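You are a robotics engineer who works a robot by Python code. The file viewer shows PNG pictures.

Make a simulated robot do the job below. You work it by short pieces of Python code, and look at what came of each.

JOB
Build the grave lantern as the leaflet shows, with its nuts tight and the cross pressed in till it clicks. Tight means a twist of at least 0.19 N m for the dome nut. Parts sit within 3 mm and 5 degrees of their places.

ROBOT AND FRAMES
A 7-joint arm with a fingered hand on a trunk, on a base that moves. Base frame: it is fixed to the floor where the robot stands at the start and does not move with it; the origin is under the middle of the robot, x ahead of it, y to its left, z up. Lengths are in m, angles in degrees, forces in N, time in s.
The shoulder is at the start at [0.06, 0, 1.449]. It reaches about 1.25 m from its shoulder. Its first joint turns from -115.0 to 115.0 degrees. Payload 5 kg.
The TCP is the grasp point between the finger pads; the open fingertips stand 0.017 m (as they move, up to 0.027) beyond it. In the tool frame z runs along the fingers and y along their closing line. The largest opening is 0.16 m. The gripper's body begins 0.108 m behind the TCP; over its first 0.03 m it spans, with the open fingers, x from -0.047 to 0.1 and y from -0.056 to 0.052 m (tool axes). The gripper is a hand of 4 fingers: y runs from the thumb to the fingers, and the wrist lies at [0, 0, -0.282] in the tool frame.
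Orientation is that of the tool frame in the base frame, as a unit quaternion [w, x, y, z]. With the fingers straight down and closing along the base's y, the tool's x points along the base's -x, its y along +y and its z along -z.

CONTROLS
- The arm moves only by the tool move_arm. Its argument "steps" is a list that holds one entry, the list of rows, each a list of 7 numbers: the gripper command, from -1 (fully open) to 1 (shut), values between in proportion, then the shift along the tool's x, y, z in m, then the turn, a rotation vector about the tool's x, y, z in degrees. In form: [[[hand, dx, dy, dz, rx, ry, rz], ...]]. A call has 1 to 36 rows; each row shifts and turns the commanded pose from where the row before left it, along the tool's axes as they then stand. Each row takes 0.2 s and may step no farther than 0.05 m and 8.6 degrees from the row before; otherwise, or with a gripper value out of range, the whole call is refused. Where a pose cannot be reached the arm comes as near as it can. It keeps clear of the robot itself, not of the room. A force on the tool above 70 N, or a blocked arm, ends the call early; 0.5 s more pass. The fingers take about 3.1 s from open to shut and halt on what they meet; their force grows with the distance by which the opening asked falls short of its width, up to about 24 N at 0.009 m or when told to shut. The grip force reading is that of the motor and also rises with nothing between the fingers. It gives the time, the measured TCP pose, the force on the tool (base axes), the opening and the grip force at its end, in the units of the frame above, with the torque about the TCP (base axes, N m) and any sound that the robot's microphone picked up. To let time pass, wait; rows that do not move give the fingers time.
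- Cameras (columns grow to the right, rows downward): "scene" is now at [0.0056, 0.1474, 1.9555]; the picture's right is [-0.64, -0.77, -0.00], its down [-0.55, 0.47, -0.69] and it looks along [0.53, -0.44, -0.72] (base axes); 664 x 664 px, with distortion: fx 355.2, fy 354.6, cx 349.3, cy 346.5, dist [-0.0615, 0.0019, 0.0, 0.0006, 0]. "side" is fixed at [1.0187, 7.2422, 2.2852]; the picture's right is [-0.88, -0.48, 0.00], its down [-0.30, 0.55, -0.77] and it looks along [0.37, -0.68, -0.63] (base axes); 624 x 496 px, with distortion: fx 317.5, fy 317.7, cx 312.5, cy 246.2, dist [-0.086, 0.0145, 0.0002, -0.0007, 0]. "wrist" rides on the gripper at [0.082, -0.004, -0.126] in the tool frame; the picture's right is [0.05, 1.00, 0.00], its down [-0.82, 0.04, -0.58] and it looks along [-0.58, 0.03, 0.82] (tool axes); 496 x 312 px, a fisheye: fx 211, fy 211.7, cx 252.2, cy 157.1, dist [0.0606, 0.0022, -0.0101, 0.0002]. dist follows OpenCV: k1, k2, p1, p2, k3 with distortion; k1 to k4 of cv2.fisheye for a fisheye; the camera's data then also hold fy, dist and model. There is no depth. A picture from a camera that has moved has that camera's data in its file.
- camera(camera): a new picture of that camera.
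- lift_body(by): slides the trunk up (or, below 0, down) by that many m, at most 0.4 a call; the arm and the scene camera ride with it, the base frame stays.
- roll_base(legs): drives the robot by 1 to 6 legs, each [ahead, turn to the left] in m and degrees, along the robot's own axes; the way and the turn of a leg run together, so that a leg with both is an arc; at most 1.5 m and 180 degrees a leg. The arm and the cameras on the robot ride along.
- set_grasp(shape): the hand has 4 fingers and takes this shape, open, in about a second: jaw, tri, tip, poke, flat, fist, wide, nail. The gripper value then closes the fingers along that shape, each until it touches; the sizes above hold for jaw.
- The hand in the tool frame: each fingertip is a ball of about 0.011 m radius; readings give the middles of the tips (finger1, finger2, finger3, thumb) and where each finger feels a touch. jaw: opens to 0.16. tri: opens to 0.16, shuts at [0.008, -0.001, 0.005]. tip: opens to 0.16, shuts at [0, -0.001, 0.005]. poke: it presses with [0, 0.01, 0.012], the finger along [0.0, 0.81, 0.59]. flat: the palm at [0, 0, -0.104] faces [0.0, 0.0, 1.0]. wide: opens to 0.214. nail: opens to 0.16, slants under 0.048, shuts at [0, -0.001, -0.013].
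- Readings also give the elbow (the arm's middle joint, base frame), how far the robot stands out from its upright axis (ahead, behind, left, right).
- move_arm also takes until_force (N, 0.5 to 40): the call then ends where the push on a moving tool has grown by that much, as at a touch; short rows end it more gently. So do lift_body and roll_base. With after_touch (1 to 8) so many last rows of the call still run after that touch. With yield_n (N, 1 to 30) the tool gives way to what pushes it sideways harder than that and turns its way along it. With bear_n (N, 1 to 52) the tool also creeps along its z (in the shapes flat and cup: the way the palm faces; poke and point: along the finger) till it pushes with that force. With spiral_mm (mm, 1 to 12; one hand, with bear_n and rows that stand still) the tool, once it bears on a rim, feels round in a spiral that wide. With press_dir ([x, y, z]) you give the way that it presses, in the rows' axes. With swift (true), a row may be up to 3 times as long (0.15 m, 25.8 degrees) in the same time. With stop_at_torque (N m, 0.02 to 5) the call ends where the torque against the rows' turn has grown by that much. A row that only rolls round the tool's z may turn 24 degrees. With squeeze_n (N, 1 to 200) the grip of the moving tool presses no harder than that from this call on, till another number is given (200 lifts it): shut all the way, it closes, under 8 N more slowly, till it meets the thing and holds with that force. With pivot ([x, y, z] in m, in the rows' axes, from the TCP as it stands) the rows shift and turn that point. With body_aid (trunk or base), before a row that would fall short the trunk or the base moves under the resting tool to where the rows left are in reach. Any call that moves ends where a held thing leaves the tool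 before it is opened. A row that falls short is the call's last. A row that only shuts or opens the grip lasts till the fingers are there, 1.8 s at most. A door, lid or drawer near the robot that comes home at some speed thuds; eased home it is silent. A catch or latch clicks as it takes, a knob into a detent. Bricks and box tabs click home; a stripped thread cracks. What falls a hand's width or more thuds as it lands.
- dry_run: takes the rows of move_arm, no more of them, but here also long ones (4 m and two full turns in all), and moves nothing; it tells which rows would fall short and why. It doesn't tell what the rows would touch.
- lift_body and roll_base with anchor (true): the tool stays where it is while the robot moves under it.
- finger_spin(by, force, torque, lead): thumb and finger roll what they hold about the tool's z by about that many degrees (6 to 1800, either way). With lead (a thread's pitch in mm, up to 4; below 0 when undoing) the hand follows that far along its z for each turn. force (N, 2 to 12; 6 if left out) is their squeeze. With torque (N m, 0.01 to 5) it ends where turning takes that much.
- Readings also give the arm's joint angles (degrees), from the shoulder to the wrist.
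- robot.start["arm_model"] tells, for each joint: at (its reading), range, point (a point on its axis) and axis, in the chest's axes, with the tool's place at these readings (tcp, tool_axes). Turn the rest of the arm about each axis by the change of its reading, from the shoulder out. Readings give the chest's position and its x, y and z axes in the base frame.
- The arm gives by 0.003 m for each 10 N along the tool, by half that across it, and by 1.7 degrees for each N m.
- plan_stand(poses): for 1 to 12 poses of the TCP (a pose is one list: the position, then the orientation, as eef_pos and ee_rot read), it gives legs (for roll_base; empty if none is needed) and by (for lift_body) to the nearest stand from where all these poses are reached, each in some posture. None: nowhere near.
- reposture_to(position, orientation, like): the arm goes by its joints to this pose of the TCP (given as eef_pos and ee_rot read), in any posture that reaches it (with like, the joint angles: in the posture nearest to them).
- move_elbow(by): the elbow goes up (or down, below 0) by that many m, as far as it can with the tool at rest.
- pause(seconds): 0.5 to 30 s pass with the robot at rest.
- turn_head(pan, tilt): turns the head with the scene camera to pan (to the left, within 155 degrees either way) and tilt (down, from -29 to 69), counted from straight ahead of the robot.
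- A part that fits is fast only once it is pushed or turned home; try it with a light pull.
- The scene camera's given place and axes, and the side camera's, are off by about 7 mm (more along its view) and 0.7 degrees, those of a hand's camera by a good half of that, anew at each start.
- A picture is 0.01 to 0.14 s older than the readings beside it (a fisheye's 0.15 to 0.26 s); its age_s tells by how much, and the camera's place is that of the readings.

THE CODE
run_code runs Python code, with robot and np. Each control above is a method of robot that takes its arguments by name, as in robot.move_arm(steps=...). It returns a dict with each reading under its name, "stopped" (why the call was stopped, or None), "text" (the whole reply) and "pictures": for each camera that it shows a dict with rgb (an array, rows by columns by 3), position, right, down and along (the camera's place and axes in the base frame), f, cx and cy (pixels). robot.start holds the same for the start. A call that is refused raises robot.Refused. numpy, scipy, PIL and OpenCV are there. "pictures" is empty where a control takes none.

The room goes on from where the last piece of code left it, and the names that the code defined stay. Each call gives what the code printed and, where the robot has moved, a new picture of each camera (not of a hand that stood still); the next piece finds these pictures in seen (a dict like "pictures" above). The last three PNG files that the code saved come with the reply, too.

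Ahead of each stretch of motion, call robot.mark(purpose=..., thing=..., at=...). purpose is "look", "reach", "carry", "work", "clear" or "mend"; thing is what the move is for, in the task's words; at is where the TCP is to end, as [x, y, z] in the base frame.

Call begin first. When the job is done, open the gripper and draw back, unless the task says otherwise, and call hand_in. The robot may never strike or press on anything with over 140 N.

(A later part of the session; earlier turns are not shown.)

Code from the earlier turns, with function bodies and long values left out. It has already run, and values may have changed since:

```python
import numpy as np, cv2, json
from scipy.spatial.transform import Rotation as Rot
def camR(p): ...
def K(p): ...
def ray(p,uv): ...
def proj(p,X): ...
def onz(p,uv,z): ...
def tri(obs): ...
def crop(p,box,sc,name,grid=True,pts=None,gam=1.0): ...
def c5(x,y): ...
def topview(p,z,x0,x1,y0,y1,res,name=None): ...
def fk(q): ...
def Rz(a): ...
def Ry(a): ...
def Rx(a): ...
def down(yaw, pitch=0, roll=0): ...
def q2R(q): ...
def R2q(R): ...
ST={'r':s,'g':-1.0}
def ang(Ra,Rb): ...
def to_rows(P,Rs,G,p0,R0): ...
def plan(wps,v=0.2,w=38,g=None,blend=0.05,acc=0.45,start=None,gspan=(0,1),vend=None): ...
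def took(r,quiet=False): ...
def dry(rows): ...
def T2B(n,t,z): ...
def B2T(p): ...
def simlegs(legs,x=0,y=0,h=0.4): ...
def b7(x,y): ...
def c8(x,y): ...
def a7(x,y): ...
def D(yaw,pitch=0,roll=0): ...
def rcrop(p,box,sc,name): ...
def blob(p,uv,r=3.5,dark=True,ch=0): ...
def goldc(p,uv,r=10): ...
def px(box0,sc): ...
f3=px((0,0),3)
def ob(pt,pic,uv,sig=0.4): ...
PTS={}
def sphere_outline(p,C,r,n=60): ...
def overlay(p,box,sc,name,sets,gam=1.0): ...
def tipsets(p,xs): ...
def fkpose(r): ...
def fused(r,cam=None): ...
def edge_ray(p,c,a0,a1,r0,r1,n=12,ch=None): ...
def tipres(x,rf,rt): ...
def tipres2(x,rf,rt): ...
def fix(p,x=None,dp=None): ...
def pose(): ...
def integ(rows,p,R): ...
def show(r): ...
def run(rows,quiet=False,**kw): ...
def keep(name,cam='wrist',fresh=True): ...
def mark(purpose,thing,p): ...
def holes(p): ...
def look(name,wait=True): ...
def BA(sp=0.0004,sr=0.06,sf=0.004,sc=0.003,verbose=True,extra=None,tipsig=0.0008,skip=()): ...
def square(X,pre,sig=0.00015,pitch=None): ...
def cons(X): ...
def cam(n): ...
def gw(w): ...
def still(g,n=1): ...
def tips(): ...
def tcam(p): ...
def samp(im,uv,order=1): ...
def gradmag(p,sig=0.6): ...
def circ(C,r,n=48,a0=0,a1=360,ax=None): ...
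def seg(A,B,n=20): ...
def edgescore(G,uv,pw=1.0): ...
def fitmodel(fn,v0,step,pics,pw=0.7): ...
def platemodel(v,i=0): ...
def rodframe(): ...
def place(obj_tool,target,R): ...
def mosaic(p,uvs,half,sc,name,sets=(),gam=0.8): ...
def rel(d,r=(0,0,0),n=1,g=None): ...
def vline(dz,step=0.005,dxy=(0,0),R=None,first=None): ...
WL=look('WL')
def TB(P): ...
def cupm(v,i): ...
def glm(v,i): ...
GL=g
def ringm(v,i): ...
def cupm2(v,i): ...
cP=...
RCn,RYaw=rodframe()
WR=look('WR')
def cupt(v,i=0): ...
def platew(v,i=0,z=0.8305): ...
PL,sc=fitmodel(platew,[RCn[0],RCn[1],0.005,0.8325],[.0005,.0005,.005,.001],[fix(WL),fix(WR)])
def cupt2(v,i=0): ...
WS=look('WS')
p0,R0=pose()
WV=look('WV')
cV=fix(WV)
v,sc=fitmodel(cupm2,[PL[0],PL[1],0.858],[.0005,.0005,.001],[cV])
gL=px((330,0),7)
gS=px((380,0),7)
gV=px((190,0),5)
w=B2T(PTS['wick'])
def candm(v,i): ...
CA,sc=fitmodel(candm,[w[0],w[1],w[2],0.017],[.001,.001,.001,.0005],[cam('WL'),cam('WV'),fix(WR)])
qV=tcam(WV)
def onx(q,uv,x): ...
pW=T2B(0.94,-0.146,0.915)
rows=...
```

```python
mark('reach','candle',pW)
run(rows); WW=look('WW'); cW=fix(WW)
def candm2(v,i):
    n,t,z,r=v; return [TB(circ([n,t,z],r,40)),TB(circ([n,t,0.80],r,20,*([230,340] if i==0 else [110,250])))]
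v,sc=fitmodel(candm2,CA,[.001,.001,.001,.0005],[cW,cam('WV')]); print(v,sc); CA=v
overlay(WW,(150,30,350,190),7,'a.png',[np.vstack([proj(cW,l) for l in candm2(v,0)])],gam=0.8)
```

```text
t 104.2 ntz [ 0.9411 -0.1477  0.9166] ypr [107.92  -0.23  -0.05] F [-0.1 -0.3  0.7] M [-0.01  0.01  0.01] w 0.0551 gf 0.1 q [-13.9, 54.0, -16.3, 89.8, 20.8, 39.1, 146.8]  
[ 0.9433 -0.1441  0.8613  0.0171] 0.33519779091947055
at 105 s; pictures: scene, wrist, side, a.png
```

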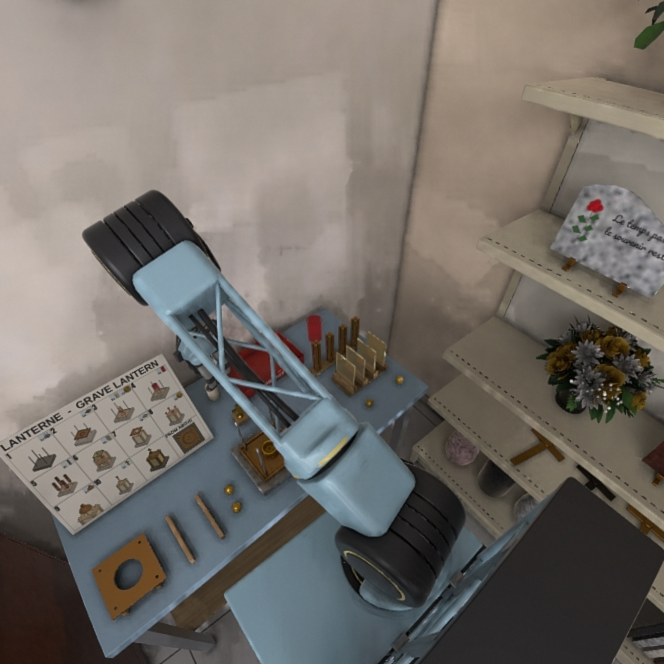

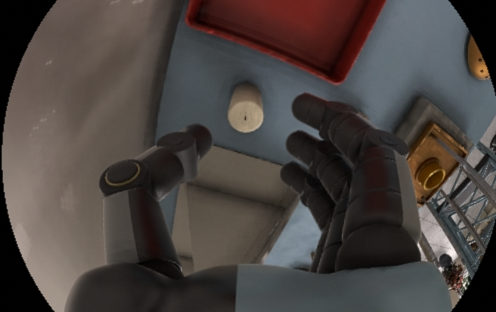

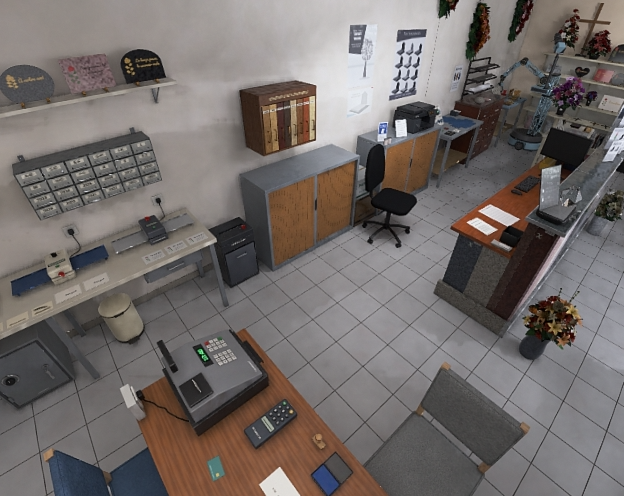

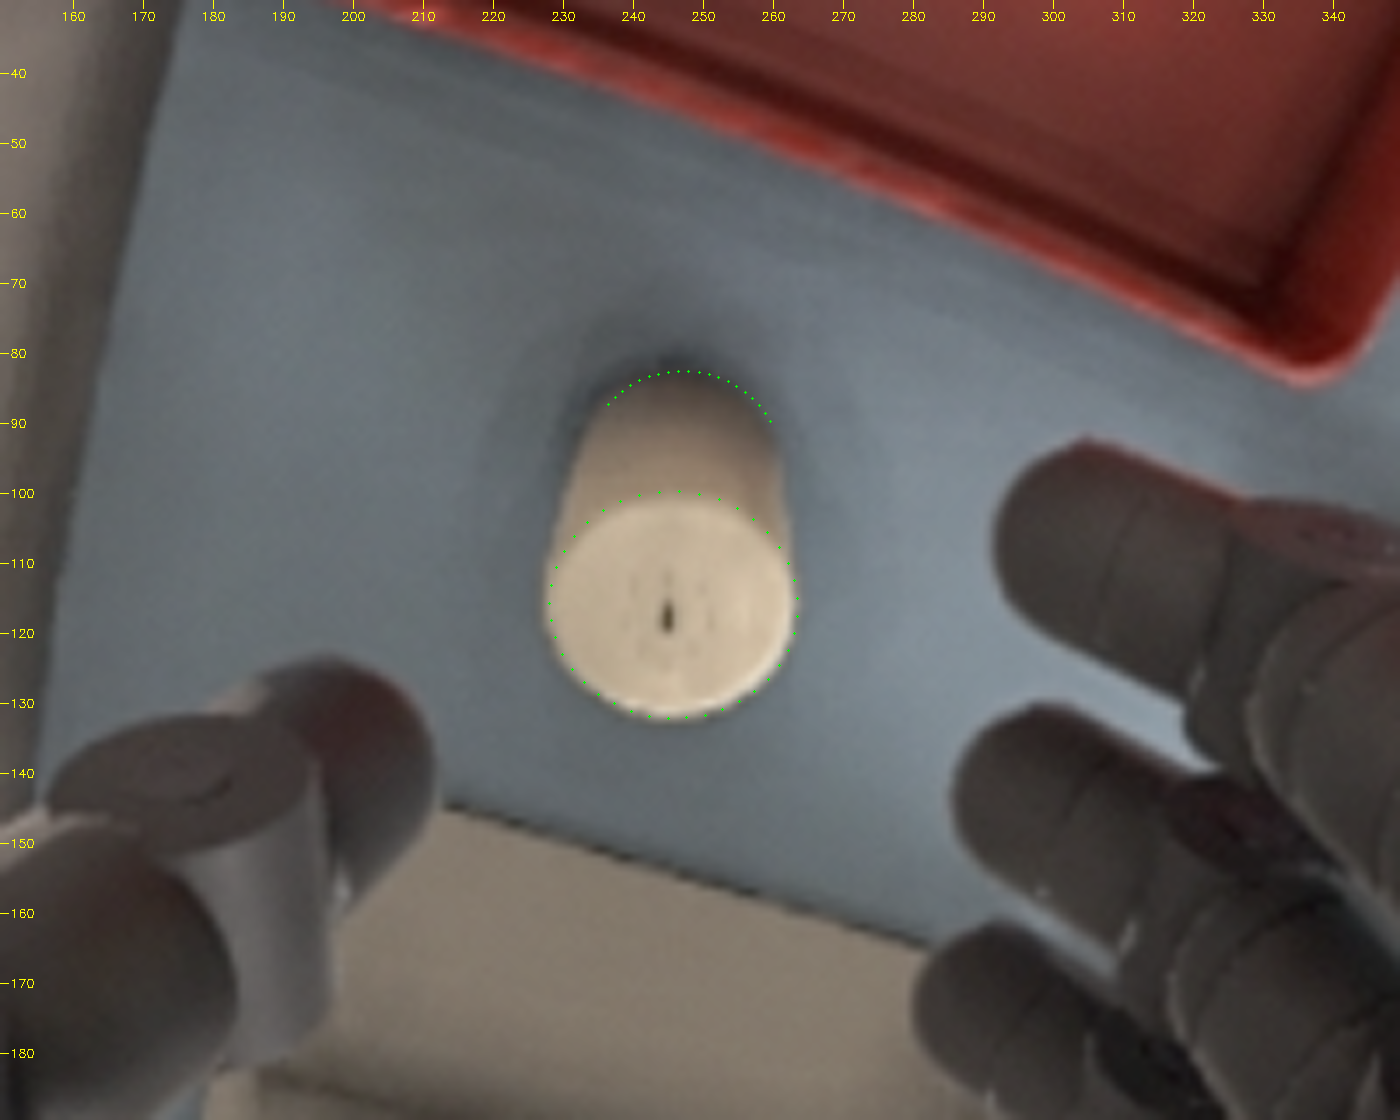

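```python
Rg=D(108); pX=place([0.0005,0.0005,0.006],T2B(0.9435,-0.144,0.8495),Rg)
mark('reach','candle',pX)
run(plan([(pX+[0,0,0.02],Rg),(pX,Rg)],v=0.1,acc=0.25,g=gw(0.05)))
q=look('tmp',False); v,sc=fitmodel(lambda v,i:[TB(circ(v,0.017,40))],CA[:3],[.0005,.0005,.001],[fix(q)]); print(v,sc)
if sc>0.25 and np.linalg.norm(v[:2]-CA[:2])<0.003:
    run(still(gw(0.016)),squeeze_n=12); tips()
    p0,R0=pose()
    pY=T2B(0.6405,-0.1642,1.055)
    mark('carry','candle',pY)
    run(plan([(p0+[0,0,0.05],None),(T2B(0.90,-0.185,0.99),D(112)),(T2B(0.78,-0.19,1.06),D(150)),(pY,D(180))],v=0.2,w=38,acc=0.35,blend=0.05))
WX=look('WX'); show(ST['r']); tips(); crop(WX,(170,20,330,190),8,'a.png',gam=0.8)
```

```text
t 106.2 ntz [ 0.9441 -0.1436  0.8559] ypr [107.97   0.19  -0.  ] F [-0.7 -0.  -0.3] M [0.02 0.04 0.02] w 0.051 gf 0.1 q [-11.9, 59.3, -13.3, 87.6, 20.7, 35.6, 146.9]  
[ 0.9428 -0.1419  0.8581] 0.4466751352592988
t 107.7 ntz [ 0.9438 -0.1433  0.8557] ypr [107.94   0.43  -0.04] F [0.1 0.  0.9] M [-0.01  0.03 -0.02] w 0.0226 gf 12.2 q [-11.9, 59.2, -13.3, 87.6, 20.7, 35.7, 147.0]  
   | mean force: [0.11, 0.08, 0.69]
   | touch: [-, [-0.0012, 0.021, 0.0076], -, [0.0006, -0.0126, 0.0046]]
tips [[0.03, 0.0164, 0.0055], [-0.0007, 0.0292, 0.0084], [-0.0303, 0.0151, 0.0046], [0.0009, -0.0239, 0.0037]] {'touch': [None, [-0.0012, 0.021, 0.0076], None, [0.0006, -0.0126, 0.0046]]}
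t 111.7 ntz [ 0.6399 -0.1641  1.054 ] ypr [179.87   0.07  -0.04] F [ 0.2 -0.6  0. ] M [-0.01 -0.   -0.01] w 0.0218 gf 12.0 q [-1.9, 18.4, -1.6, 135.8, 1.3, 25.9, 86.4]  
   | touch: [-, [-0.0012, 0.0202, 0.007], -, [0.0003, -0.0139, 0.0053]]
t 112.2 ntz [ 0.6393 -0.1639  1.0537] ypr [179.7    0.14  -0.11] F [-0.4  0.5 -0.2] M [-0.03 -0.01  0.02] w 0.0218 gf 12.1 q [-1.9, 18.4, -1.6, 135.8, 1.4, 26.0, 86.4]  
   | mean force: [0.21, 0.07, -0.73]
   | touch: [-, [-0.0009, 0.0195, 0.0072], -, [0.0008, -0.0138, 0.0051]]
tips [[0.0307, 0.0156, 0.0054], [0.0002, 0.0272, 0.0086], [-0.0302, 0.0142, 0.005], [-0.0007, -0.0239, 0.0036]] {'touch': [None, [-0.0009, 0.0195, 0.0072], None, [0.0008, -0.0138, 0.0051]]}
at 112 s; pictures: scene, wrist, side, a.png
```

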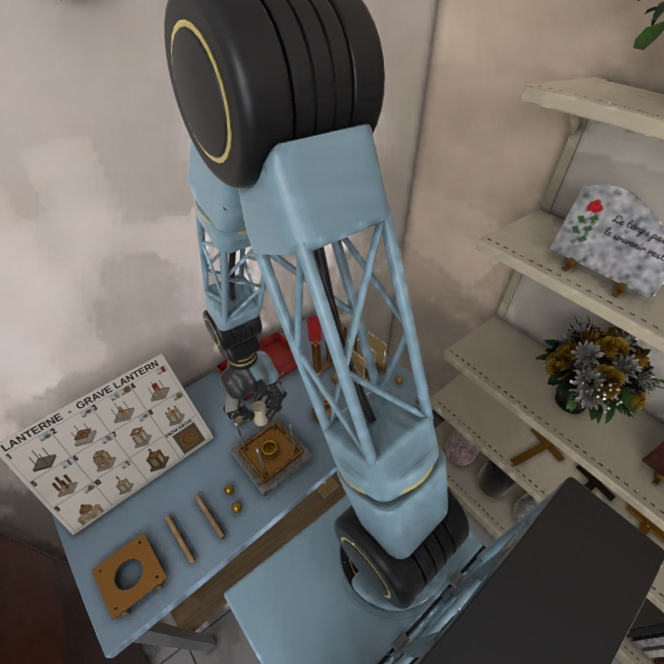

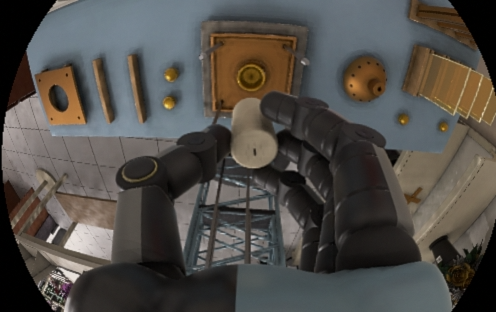

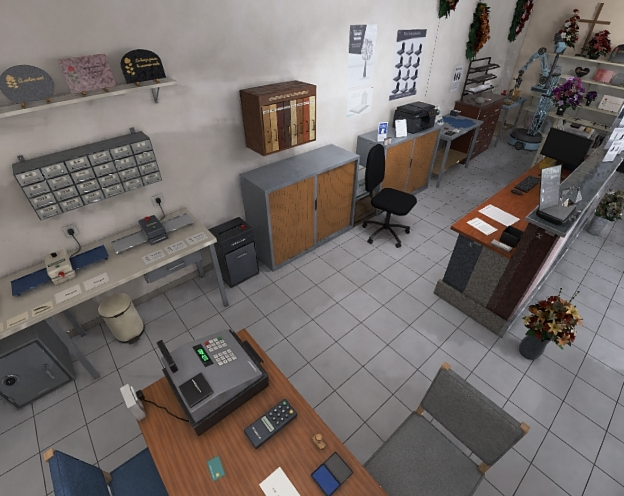

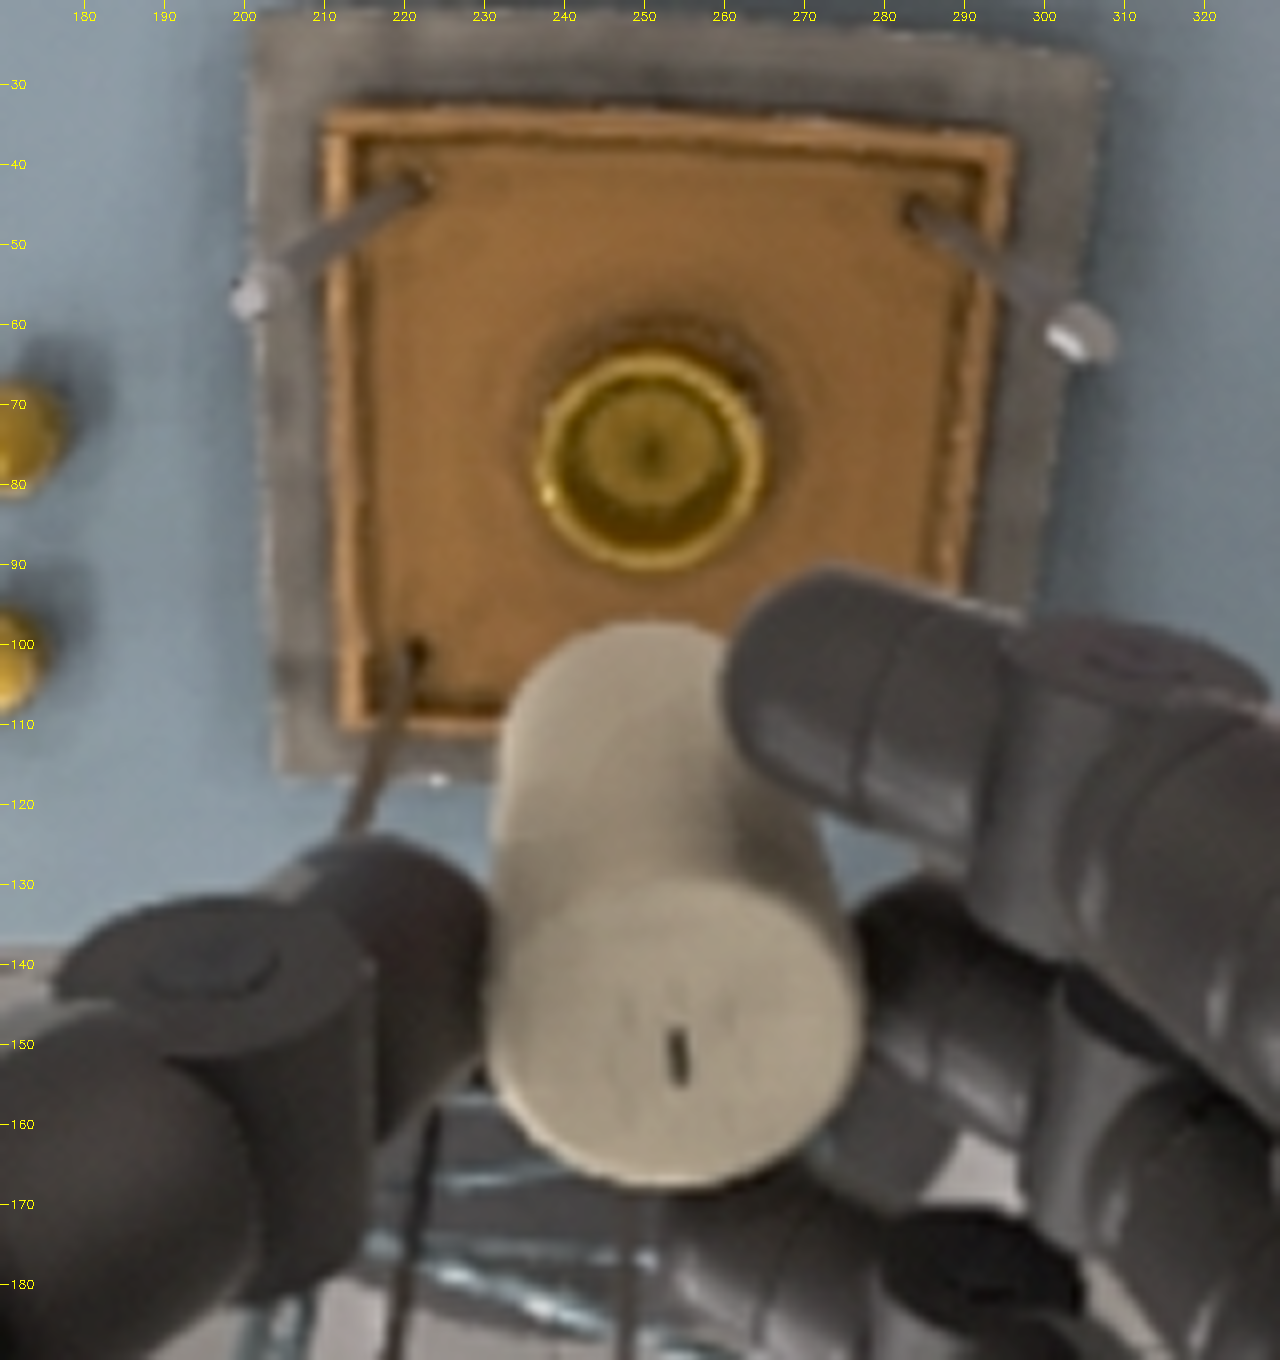

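```python
def cylsil(q,A,B,r,f0=0.0,f1=1.0,n=14):
    A,B=np.array(A),np.array(B); ax=(B-A)/np.linalg.norm(B-A); v=q['position']-A; v-=ax*(v@ax); d=np.linalg.norm(v); e1=v/d; e2=np.cross(ax,e1); c=r/d; s_=np.sqrt(1-c*c)
    return [seg(A+(B-A)*f0+r*(c*e1+sg*s_*e2),A+(B-A)*f1+r*(c*e1+sg*s_*e2),n) for sg in(1,-1)]
qX=tcam(WX)
def candt(v,i=0,q=qX):
    x,y,xb,yb,r=v; A=np.array([x,y,-0.0052]); B=np.array([xb,yb,0.0552]); ax=(B-A)/np.linalg.norm(B-A)
    R=Rot.align_vectors([ax],[[0,0,1]])[0].as_matrix(); s1=cylsil(q,A,B,r,0.35,1.0); s2=cylsil(q,A,B,r,0.0,0.45)
    return [circ(A,r,40,20,260,ax=R),circ(B,r,24,-80,35,ax=R),s1[1],s2[0]]
vc,sc=fitmodel(candt,[0,0.004,0,0.001,0.017],[.0005]*4+[.0003],[qX]); print(vc*1e3,sc)
cX=fix(WX)
v,sc=fitmodel(cupm2,[PL[0],PL[1],0.858],[.0005,.0005,.001],[cX]); print(v,sc)
CUPW,sc=fitmodel(cupm2,[PL[0],PL[1],0.858],[.0005,.0005,.001],[cX,cam('WV')]); print(CUPW,sc)
v,sc=fitmodel(platew,PL,[.0005,.0005,.005,.001],[cX]); print(v,sc)
overlay(WX,(210,50,300,180),10,'a.png',[np.vstack([proj(qX,l) for l in candt(vc)]),np.vstack([proj(cX,l) for l in cupm2(CUPW,0)])],gam=0.8)
```

```text
[-0.2154  4.2341  0.3808  0.4013 17.2877] 0.5732031441123973
[ 0.6402 -0.1637  0.8594] 0.6860301070632506
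[ 0.6403 -0.1638  0.8597] 0.6722430133528164
[ 0.6398 -0.1648  0.0141  0.8328] 0.39277135106022065
at 112 s; pictures: a.png
```

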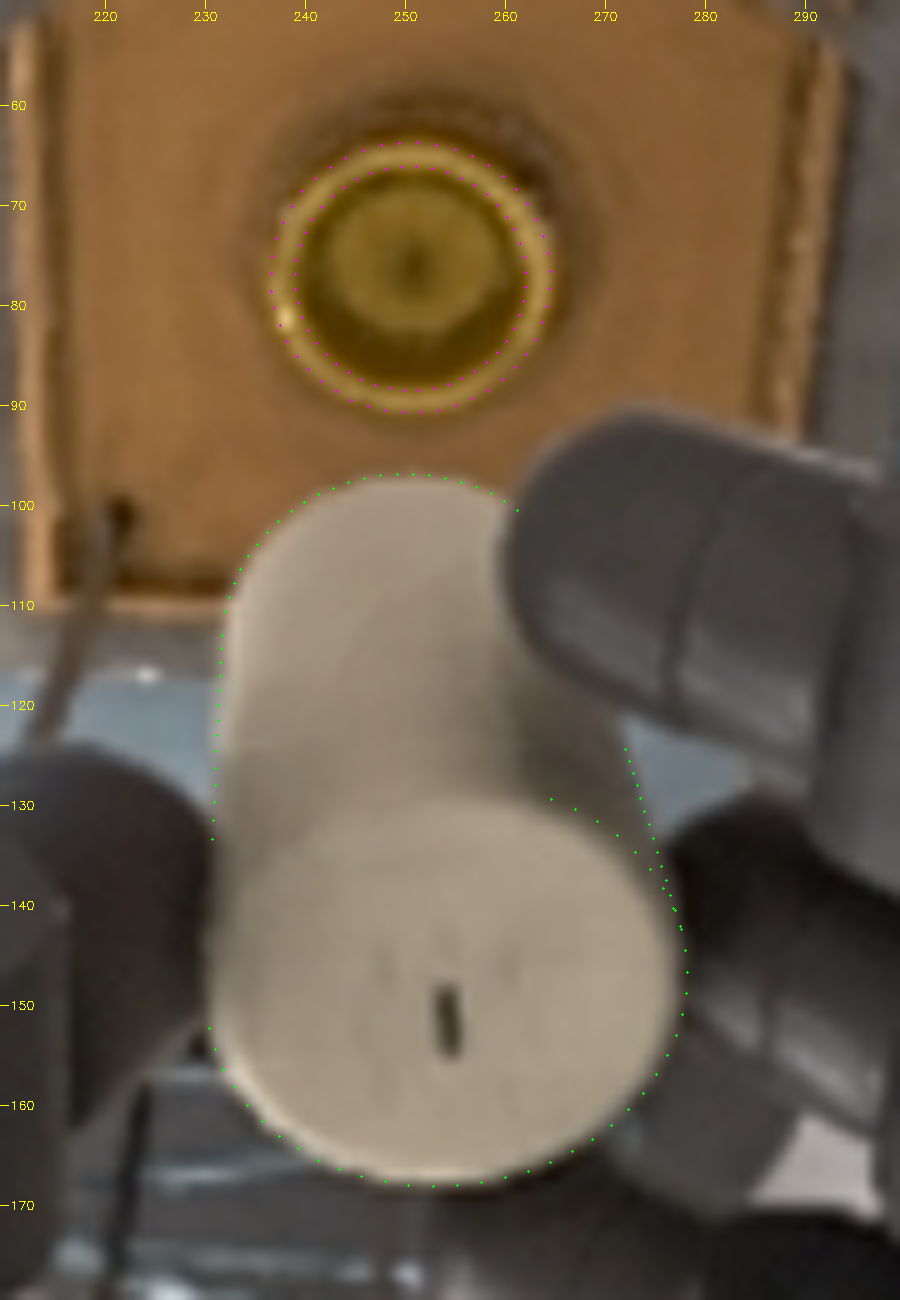

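```python
def upright(R,axis):
    a=R@np.array(axis)/np.linalg.norm(axis); return Rot.align_vectors([[0,0,-1]],[a])[0].as_matrix()@R
A=np.array([vc[0],vc[1],-0.0052]); B=np.array([vc[2],vc[3],0.0552])
Rt=upright(D(180+RYaw),B-A); pZ=place(B,T2B(CUPW[0],CUPW[1],0.8635),Rt); print(B2T(pZ))
mark('carry','candle',pZ)
run(plan([(pZ+[0,0,0.06],Rt),(pZ,Rt)],v=0.12,acc=0.2))
WY=look('WY'); show(ST['r']); cY=fix(WY); qY=tcam(WY)
v,sc=fitmodel(lambda v,i:platew(v)[2:],PL,[.0005,.0005,.005,.001],[cY]); print('plate',v,sc)
vy,sc=fitmodel(lambda v,i:candt(v,0,qY),vc,[.0005]*4+[.0003],[qY]); print(vy*1e3,sc)
cu,sc=fitmodel(lambda v,i:[TB(circ([v[0],v[1],0.8593],0.0213,30,-60,100))],CUPW[:2],[.0005,.0005],[cY]); print('cup',cu,sc)
print('candle bottom',B2T(WY['tp']+WY['tR']@[vy[2],vy[3],0.0552]))
overlay(WY,(210,70,300,180),11,'a.png',[np.vstack([proj(qY,l) for l in candt(vy,0,qY)]),np.vstack([proj(cY,l) for l in cupm2([cu[0],cu[1],0.8593],0)])],gam=0.8)
```

```text
[ 0.6404 -0.1599  0.9186]
t 114.8 ntz [ 0.642  -0.1597  0.9198] ypr [-179.34    0.22    3.9 ] F [-0.8 -0.6 -0.3] M [-0.03  0.01 -0.01] w 0.0218 gf 11.9 q [-9.3, 36.1, -6.3, 135.3, -1.4, 9.0, 91.9]  
   | touch: [-, [-0.0011, 0.0197, 0.0068], -, [0.0018, -0.014, 0.0048]]
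t 115.3 ntz [ 0.6417 -0.1595  0.9197] ypr [-179.33    0.21    3.9 ] F [-0.3  0.9 -0.4] M [0.   0.   0.02] w 0.021 gf 12.1 q [-9.3, 36.1, -6.3, 135.3, -1.4, 9.0, 91.9]  
   | mean force: [0.06, 0.07, -0.51]
   | touch: [-, [-0.0011, 0.0206, 0.0071], -, [0.0006, -0.0134, 0.0041]]
plate [ 0.6399 -0.1656  0.019   0.8332] 0.3287720696509988
[-0.0928  4.0186  0.1452  0.8179 17.3854] 0.5627214909859226
cup [ 0.6397 -0.1639] 0.25708634432982186
candle bottom [ 0.6417 -0.1641  0.8646]
at 115 s; pictures: scene, wrist, side, a.png
```

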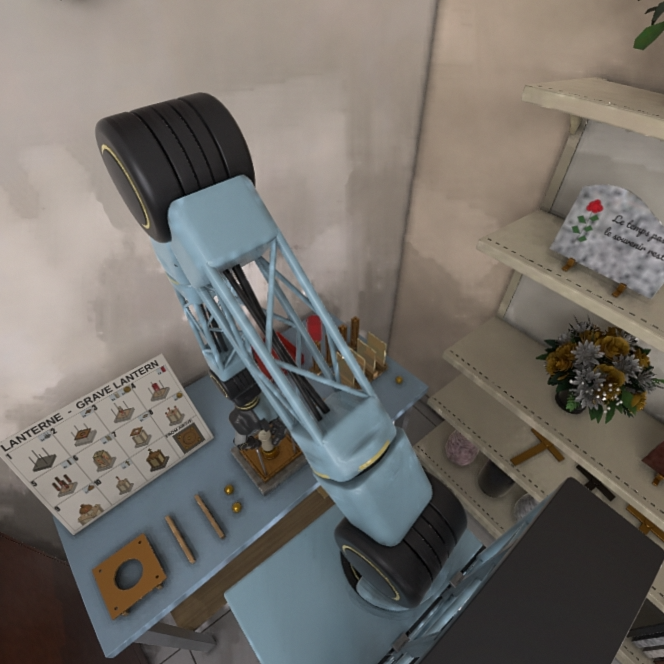

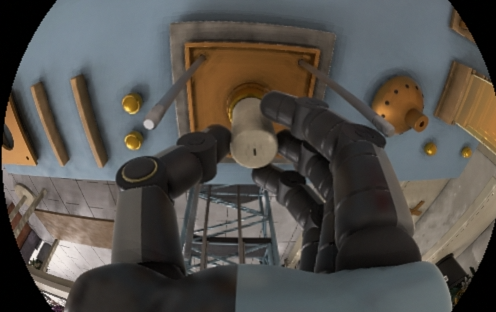

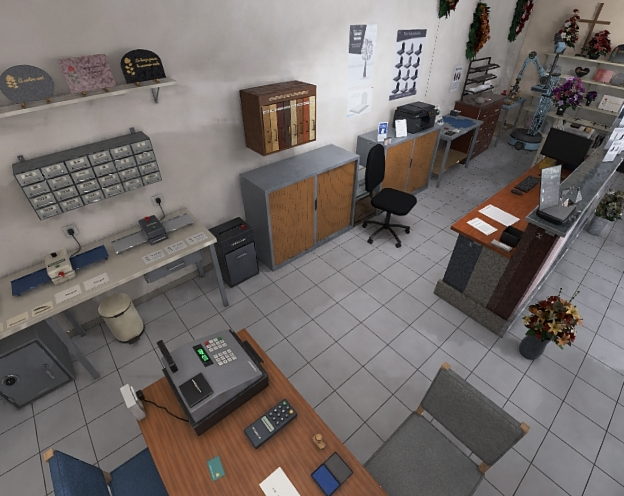

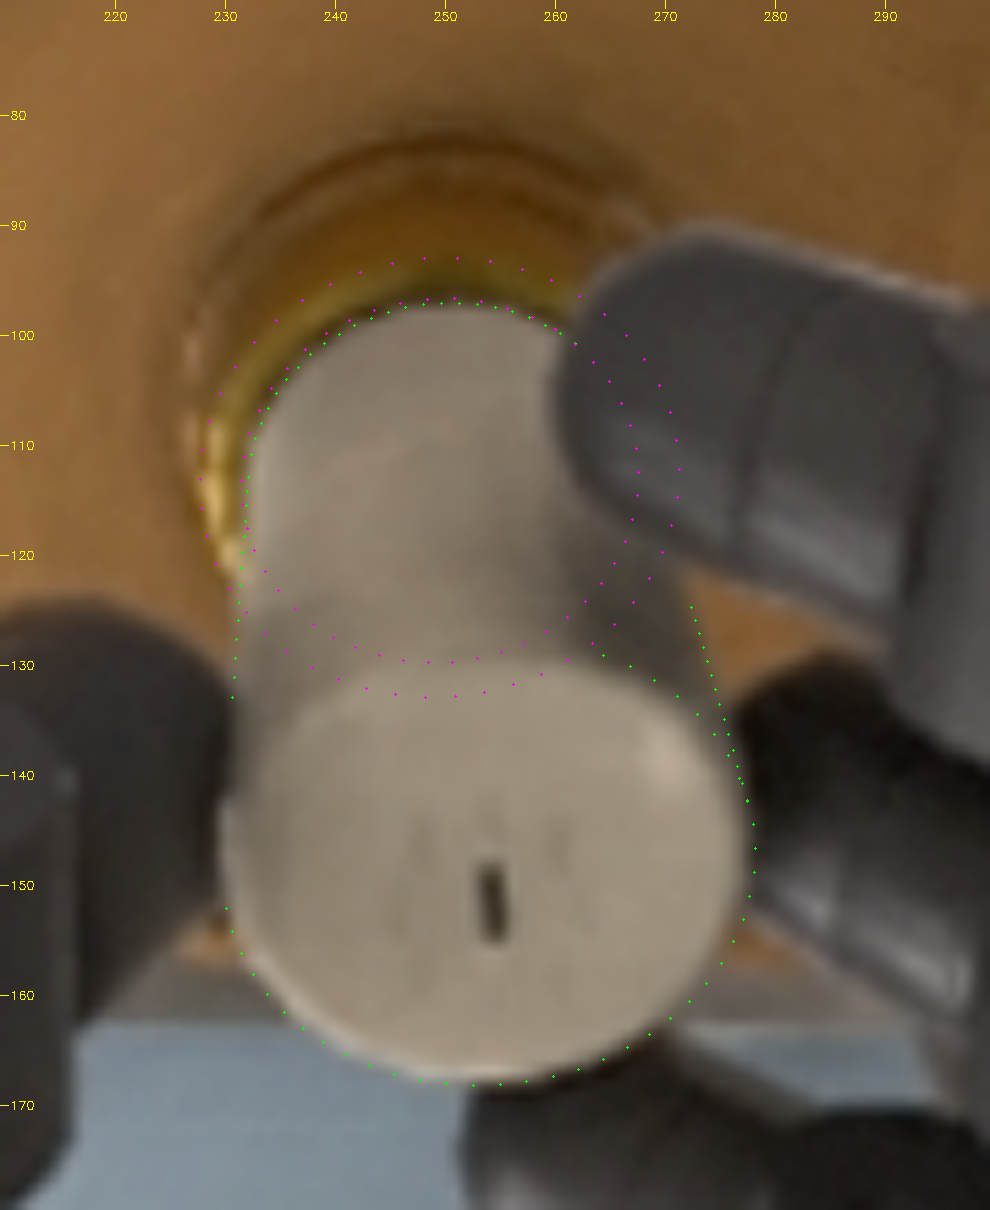

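```python
mark('carry','candle',WY['tp']+[0,0,-0.026])
run(vline(-0.030,0.002,dxy=(-0.0016,0.0001)),until_force=3.5)
WZ=look('WZ'); show(ST['r']); qZ=tcam(WZ)
print('candle bottom',B2T(WZ['tp']+WZ['tR']@[vy[2],vy[3],0.0552]))
crop(WZ,(210,70,300,180),10,'a.png',gam=0.8)
```

```text
t 118.8 ntz [ 0.6397 -0.1594  0.894 ] ypr [-179.35    0.27    3.89] F [-0.4 -1.3  0.9] M [-0.04 -0.    0.  ] w 0.0208 gf 11.6 q [-9.0, 39.6, -6.0, 135.0, -0.8, 5.9, 91.5] STOP stopped in row 15: the force on the tool changed by as much as was asked; the commanded pose now lies on the row's line, as far along as the tool got
   | touch: [-, [-0.0009, 0.0199, 0.0069], -, [0.0017, -0.0137, 0.005]]
   | stopped in row 15: the force on the tool changed by as much as was asked; the commanded pose now lies on the row's line, as far along as the tool got
t 119.3 ntz [ 0.6396 -0.1597  0.8941] ypr [-179.36    0.24    3.9 ] F [ 0.2 -0.2 -0.7] M [ 0.04 -0.01 -0.02] w 0.0208 gf 11.7 q [-9.0, 39.6, -6.0, 135.0, -0.8, 5.9, 91.5]  
   | mean force: [-0.19, -0.01, -0.5]
   | touch: [-, [-0.0012, 0.0201, 0.0073], -, [0.0016, -0.0142, 0.0048]]
candle bottom [ 0.6396 -0.1643  0.8391]
at 119 s; pictures: scene, wrist, side, a.png
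```

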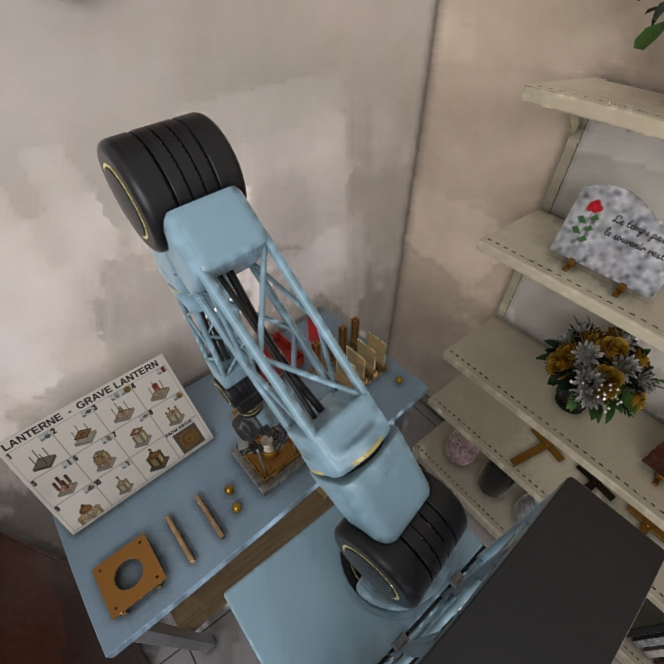

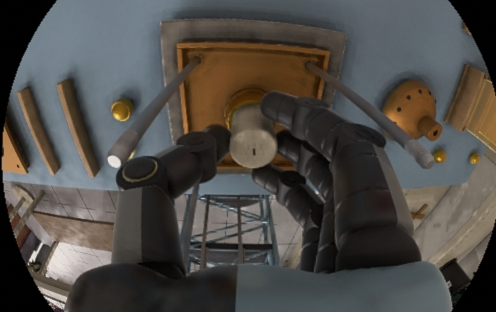

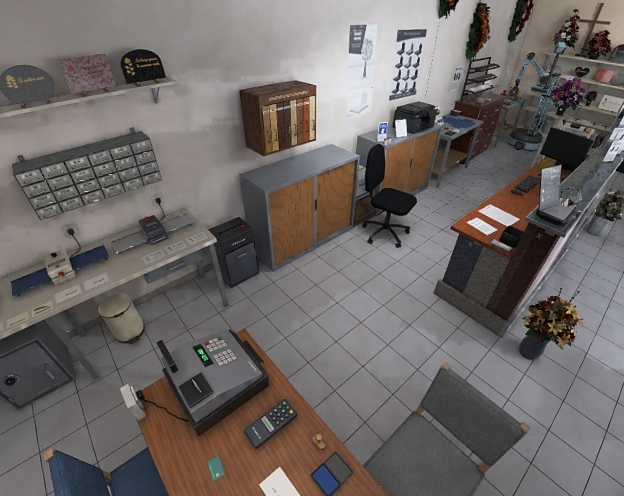

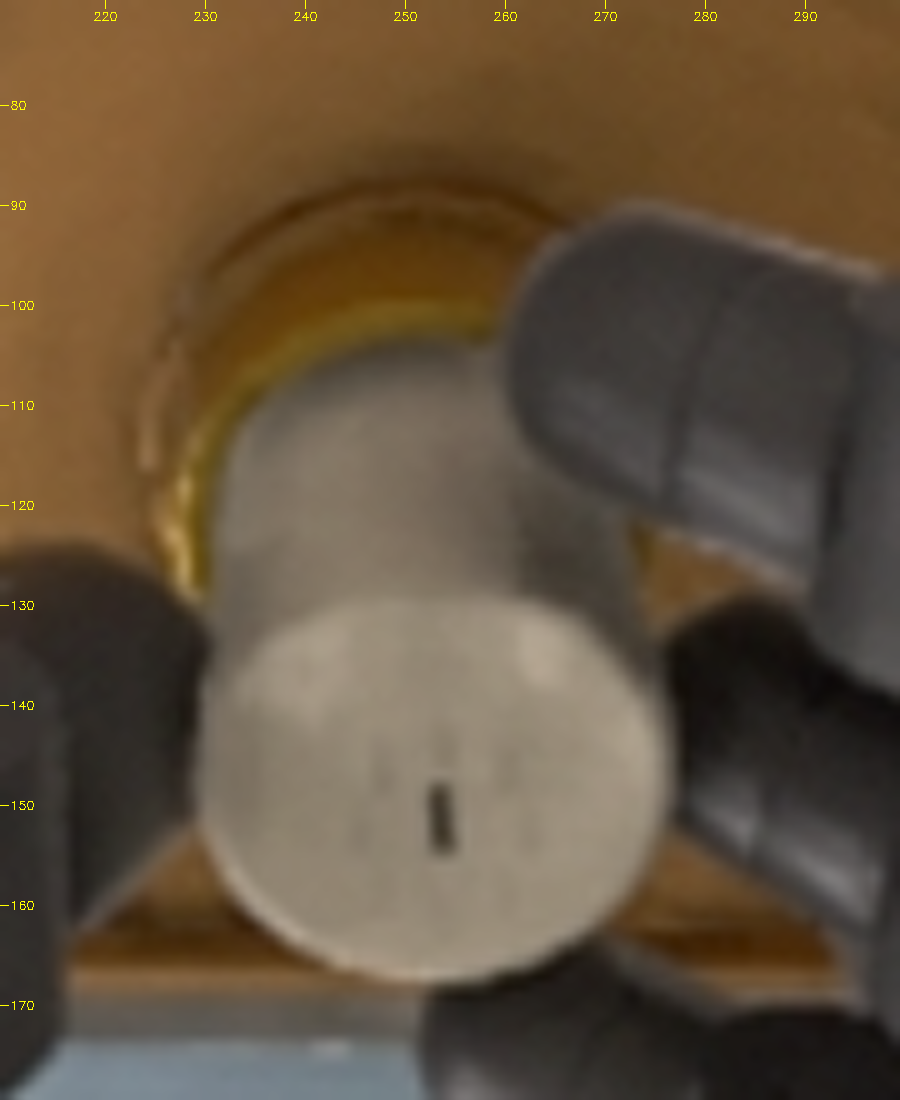

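```python
print('cup floor check',[B2T(onz(cP,[(251,124.5)],z))[0][1]+0.6596+0.0178 for z in (0.803,0.805,0.807)])
p0,R0=pose()
mark('clear','candle',[p0[0],p0[1],1.01])
run(still(gw(0.05)))
p0,R0=pose()
pa=T2B(0.9403,-0.5724,0.935)
mark('reach','red glass',pa)
run(plan([(T2B(0.640,-0.162,1.03),D(180)),(T2B(0.80,-0.40,1.03),D(235)),(T2B(0.93,-0.56,0.99),D(268)),(pa,D(270))],v=0.22,w=38,acc=0.35,blend=[0.025,0.08,0.03],g=gw(0.08),gspan=(0.3,0.8)))
Wa=look('Wa'); ca=fix(Wa)
def glm2(v,i): return [TB(circ(v,GL[3],60)),TB(circ(v,GL[4],60))]
v,sc=fitmodel(glm2,GL[:3],[.0005,.0005,.001],[ca]); print(v,sc); GLa=v
overlay(Wa,(150,30,350,190),7,'a.png',[np.vstack([proj(ca,l) for l in glm2(v,0)])],gam=0.8)
```

```text
cup floor check [np.float64(-0.000981448622023911), np.float64(2.5656738381237e-06), np.float64(0.0009865799697001583)]
t 121.0 ntz [ 0.6397 -0.1596  0.8941] ypr [-179.36    0.25    3.9 ] F [-0.2  0.3  0.3] M [ 0.    0.   -0.02] w 0.0499 gf 0.0 q [-9.0, 39.6, -6.0, 135.0, -0.8, 5.9, 91.5]  
   | mean force: [0.09, -0.04, -0.13]
t 125.7 ntz [ 0.9409 -0.5751  0.9356] ypr [-90.28   0.05  -0.11] F [ 0.   0.3 -0.2] M [-0.03 -0.02  0.02] w 0.079 gf 0.1 q [37.4, 64.2, 20.1, 64.8, -22.4, 54.6, -17.6]  
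[ 0.9409 -0.5724  0.8905] 0.5134570219936548
at 126 s; pictures: scene, wrist, side, a.png
```

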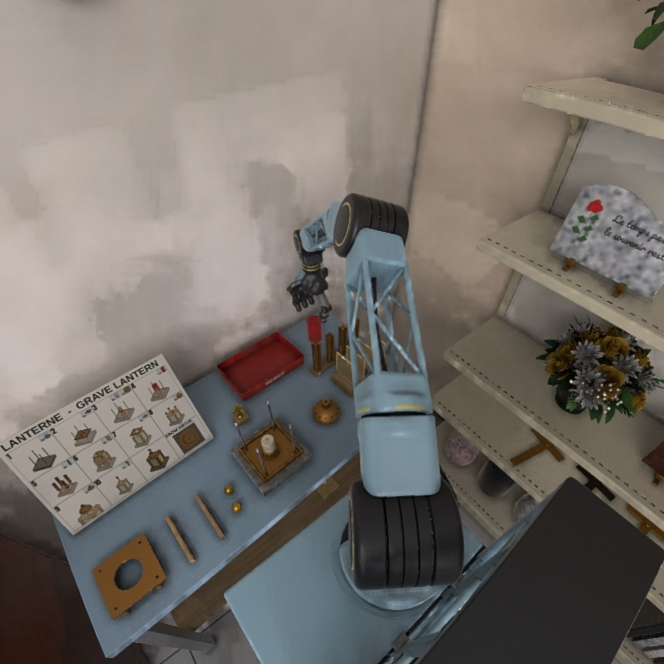

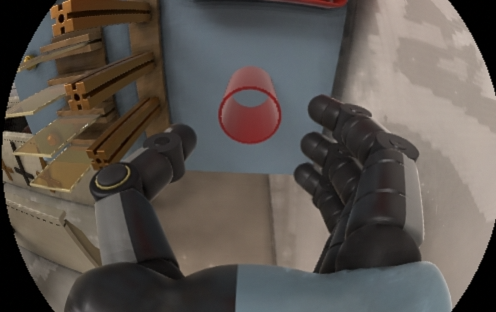

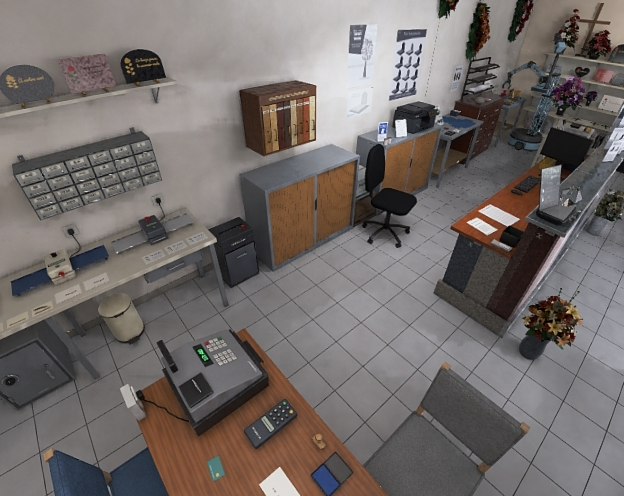

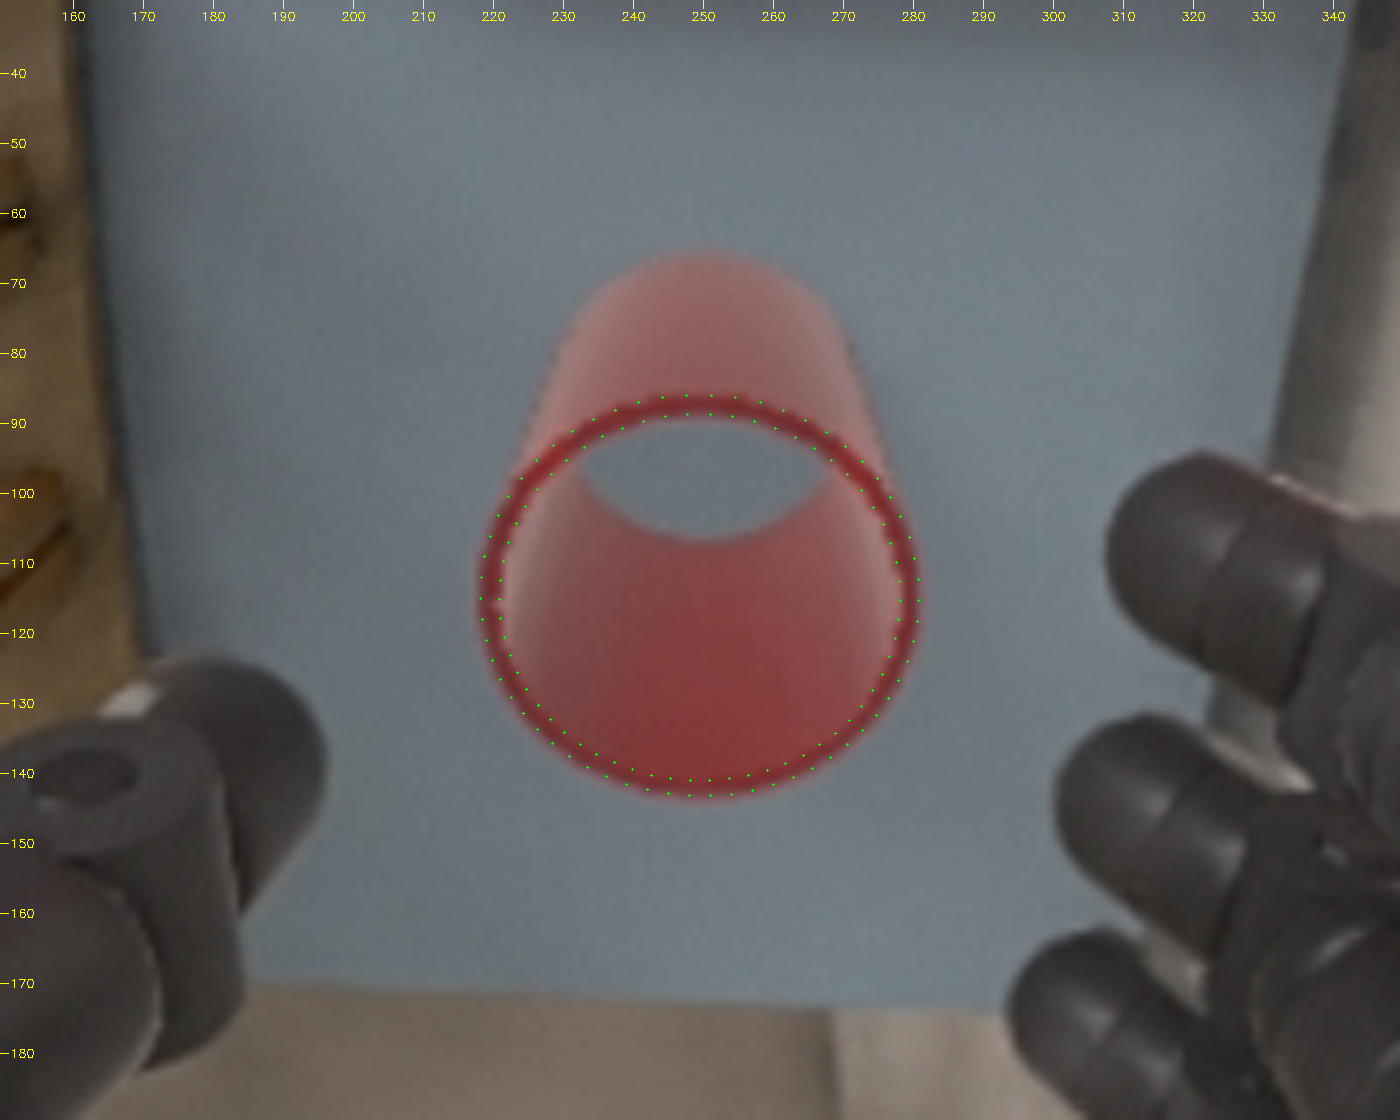

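```python
Rg=D(270); pb=place([0.0003,0.0015,0.006],T2B(GLa[0],GLa[1],0.877),Rg)
mark('reach','red glass',pb)
run(plan([(pb+[0,0,0.02],Rg),(pb,Rg)],v=0.1,acc=0.25,g=gw(0.072)))
q=look('tmp',False); v,sc=fitmodel(glm2,GLa,[.0005,.0005,.001],[fix(q)]); print(v,sc)
if sc>0.25 and np.linalg.norm(v[:2]-GLa[:2])<0.003:
    run(still(gw(0.02)),squeeze_n=10); tips(); ZPICK=pose()[0][2]
    if ST['r']['gripper_force']>4:
        p0,R0=pose()
        pc=T2B(0.6395,-0.1655,1.085)
        mark('carry','red glass',pc)
        run(plan([(p0+[0,0,0.11],None),(T2B(0.87,-0.46,1.07),None),(T2B(0.72,-0.26,1.09),None),(pc,D(270.3))],v=0.22,w=38,acc=0.35,blend=0.06))
Wb=look('Wb'); show(ST['r']); tips(); crop(Wb,(170,20,330,190),8,'a.png',gam=0.8)
```

```text
t 127.6 ntz [ 0.9376 -0.5717  0.8814] ypr [-89.78   0.05  -0.12] F [-0.3 -0.6  0.5] M [-0.01 -0.03 -0.03] w 0.0725 gf 0.0 q [36.8, 67.8, 19.0, 64.6, -22.9, 51.1, -17.8]  
[ 0.9405 -0.5728  0.8877] 0.47110566078020316
t 128.7 ntz [ 0.9374 -0.5717  0.8812] ypr [-89.78   0.03  -0.14] F [-0.4  0.9 -0.1] M [0.02 0.02 0.  ] w 0.0474 gf 9.9 q [36.8, 67.8, 19.0, 64.7, -22.9, 51.1, -17.8]  
   | mean force: [0.0, -0.37, 0.36]
   | touch: [-, [0.0002, 0.0324, 0.0075], -, [-0.0021, -0.0268, 0.0043]]
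tips [[0.0301, 0.029, 0.0058], [-0.0004, 0.0416, 0.0079], [-0.0303, 0.0286, 0.0062], [-0.0002, -0.0383, 0.0046]] {'touch': [None, [0.0002, 0.0324, 0.0075], None, [-0.0021, -0.0268, 0.0043]]}
t 132.9 ntz [ 0.6399 -0.1661  1.0852] ypr [-89.75   0.09  -0.02] F [-0.3  0.  -0.4] M [-0.01  0.04  0.  ] w 0.0463 gf 10.5 q [24.7, 16.4, 27.6, 134.9, -14.8, 31.4, 11.4]  
   | touch: [[0.0243, 0.0214, 0.0056], [0.0006, 0.0341, 0.0063], [-0.0229, 0.0211, 0.0065], [-0.0013, -0.025, 0.0041]]
t 133.4 ntz [ 0.6402 -0.1664  1.0855] ypr [-89.82   0.09  -0.08] F [ 0.4 -0.3 -1.2] M [-0.   -0.03 -0.02] w 0.0463 gf 10.0 q [24.9, 16.4, 27.7, 134.9, -14.7, 31.4, 11.3]  
   | mean force: [-0.2, 0.45, -1.17]
   | touch: [[0.0234, 0.0207, 0.0056], [0.0005, 0.0348, 0.0062], [-0.0234, 0.0203, 0.0059], [-0.0011, -0.0253, 0.0039]]
tips [[0.0293, 0.0281, 0.0055], [-0.0004, 0.0416, 0.0079], [-0.0304, 0.028, 0.0058], [-0.0001, -0.035, 0.0039]] {'touch': [[0.0234, 0.0207, 0.0056], [0.0005, 0.0348, 0.0062], [-0.0234, 0.0203, 0.0059], [-0.0011, -0.0253, 0.0039]]}
at 133 s; pictures: scene, wrist, side, a.png
```

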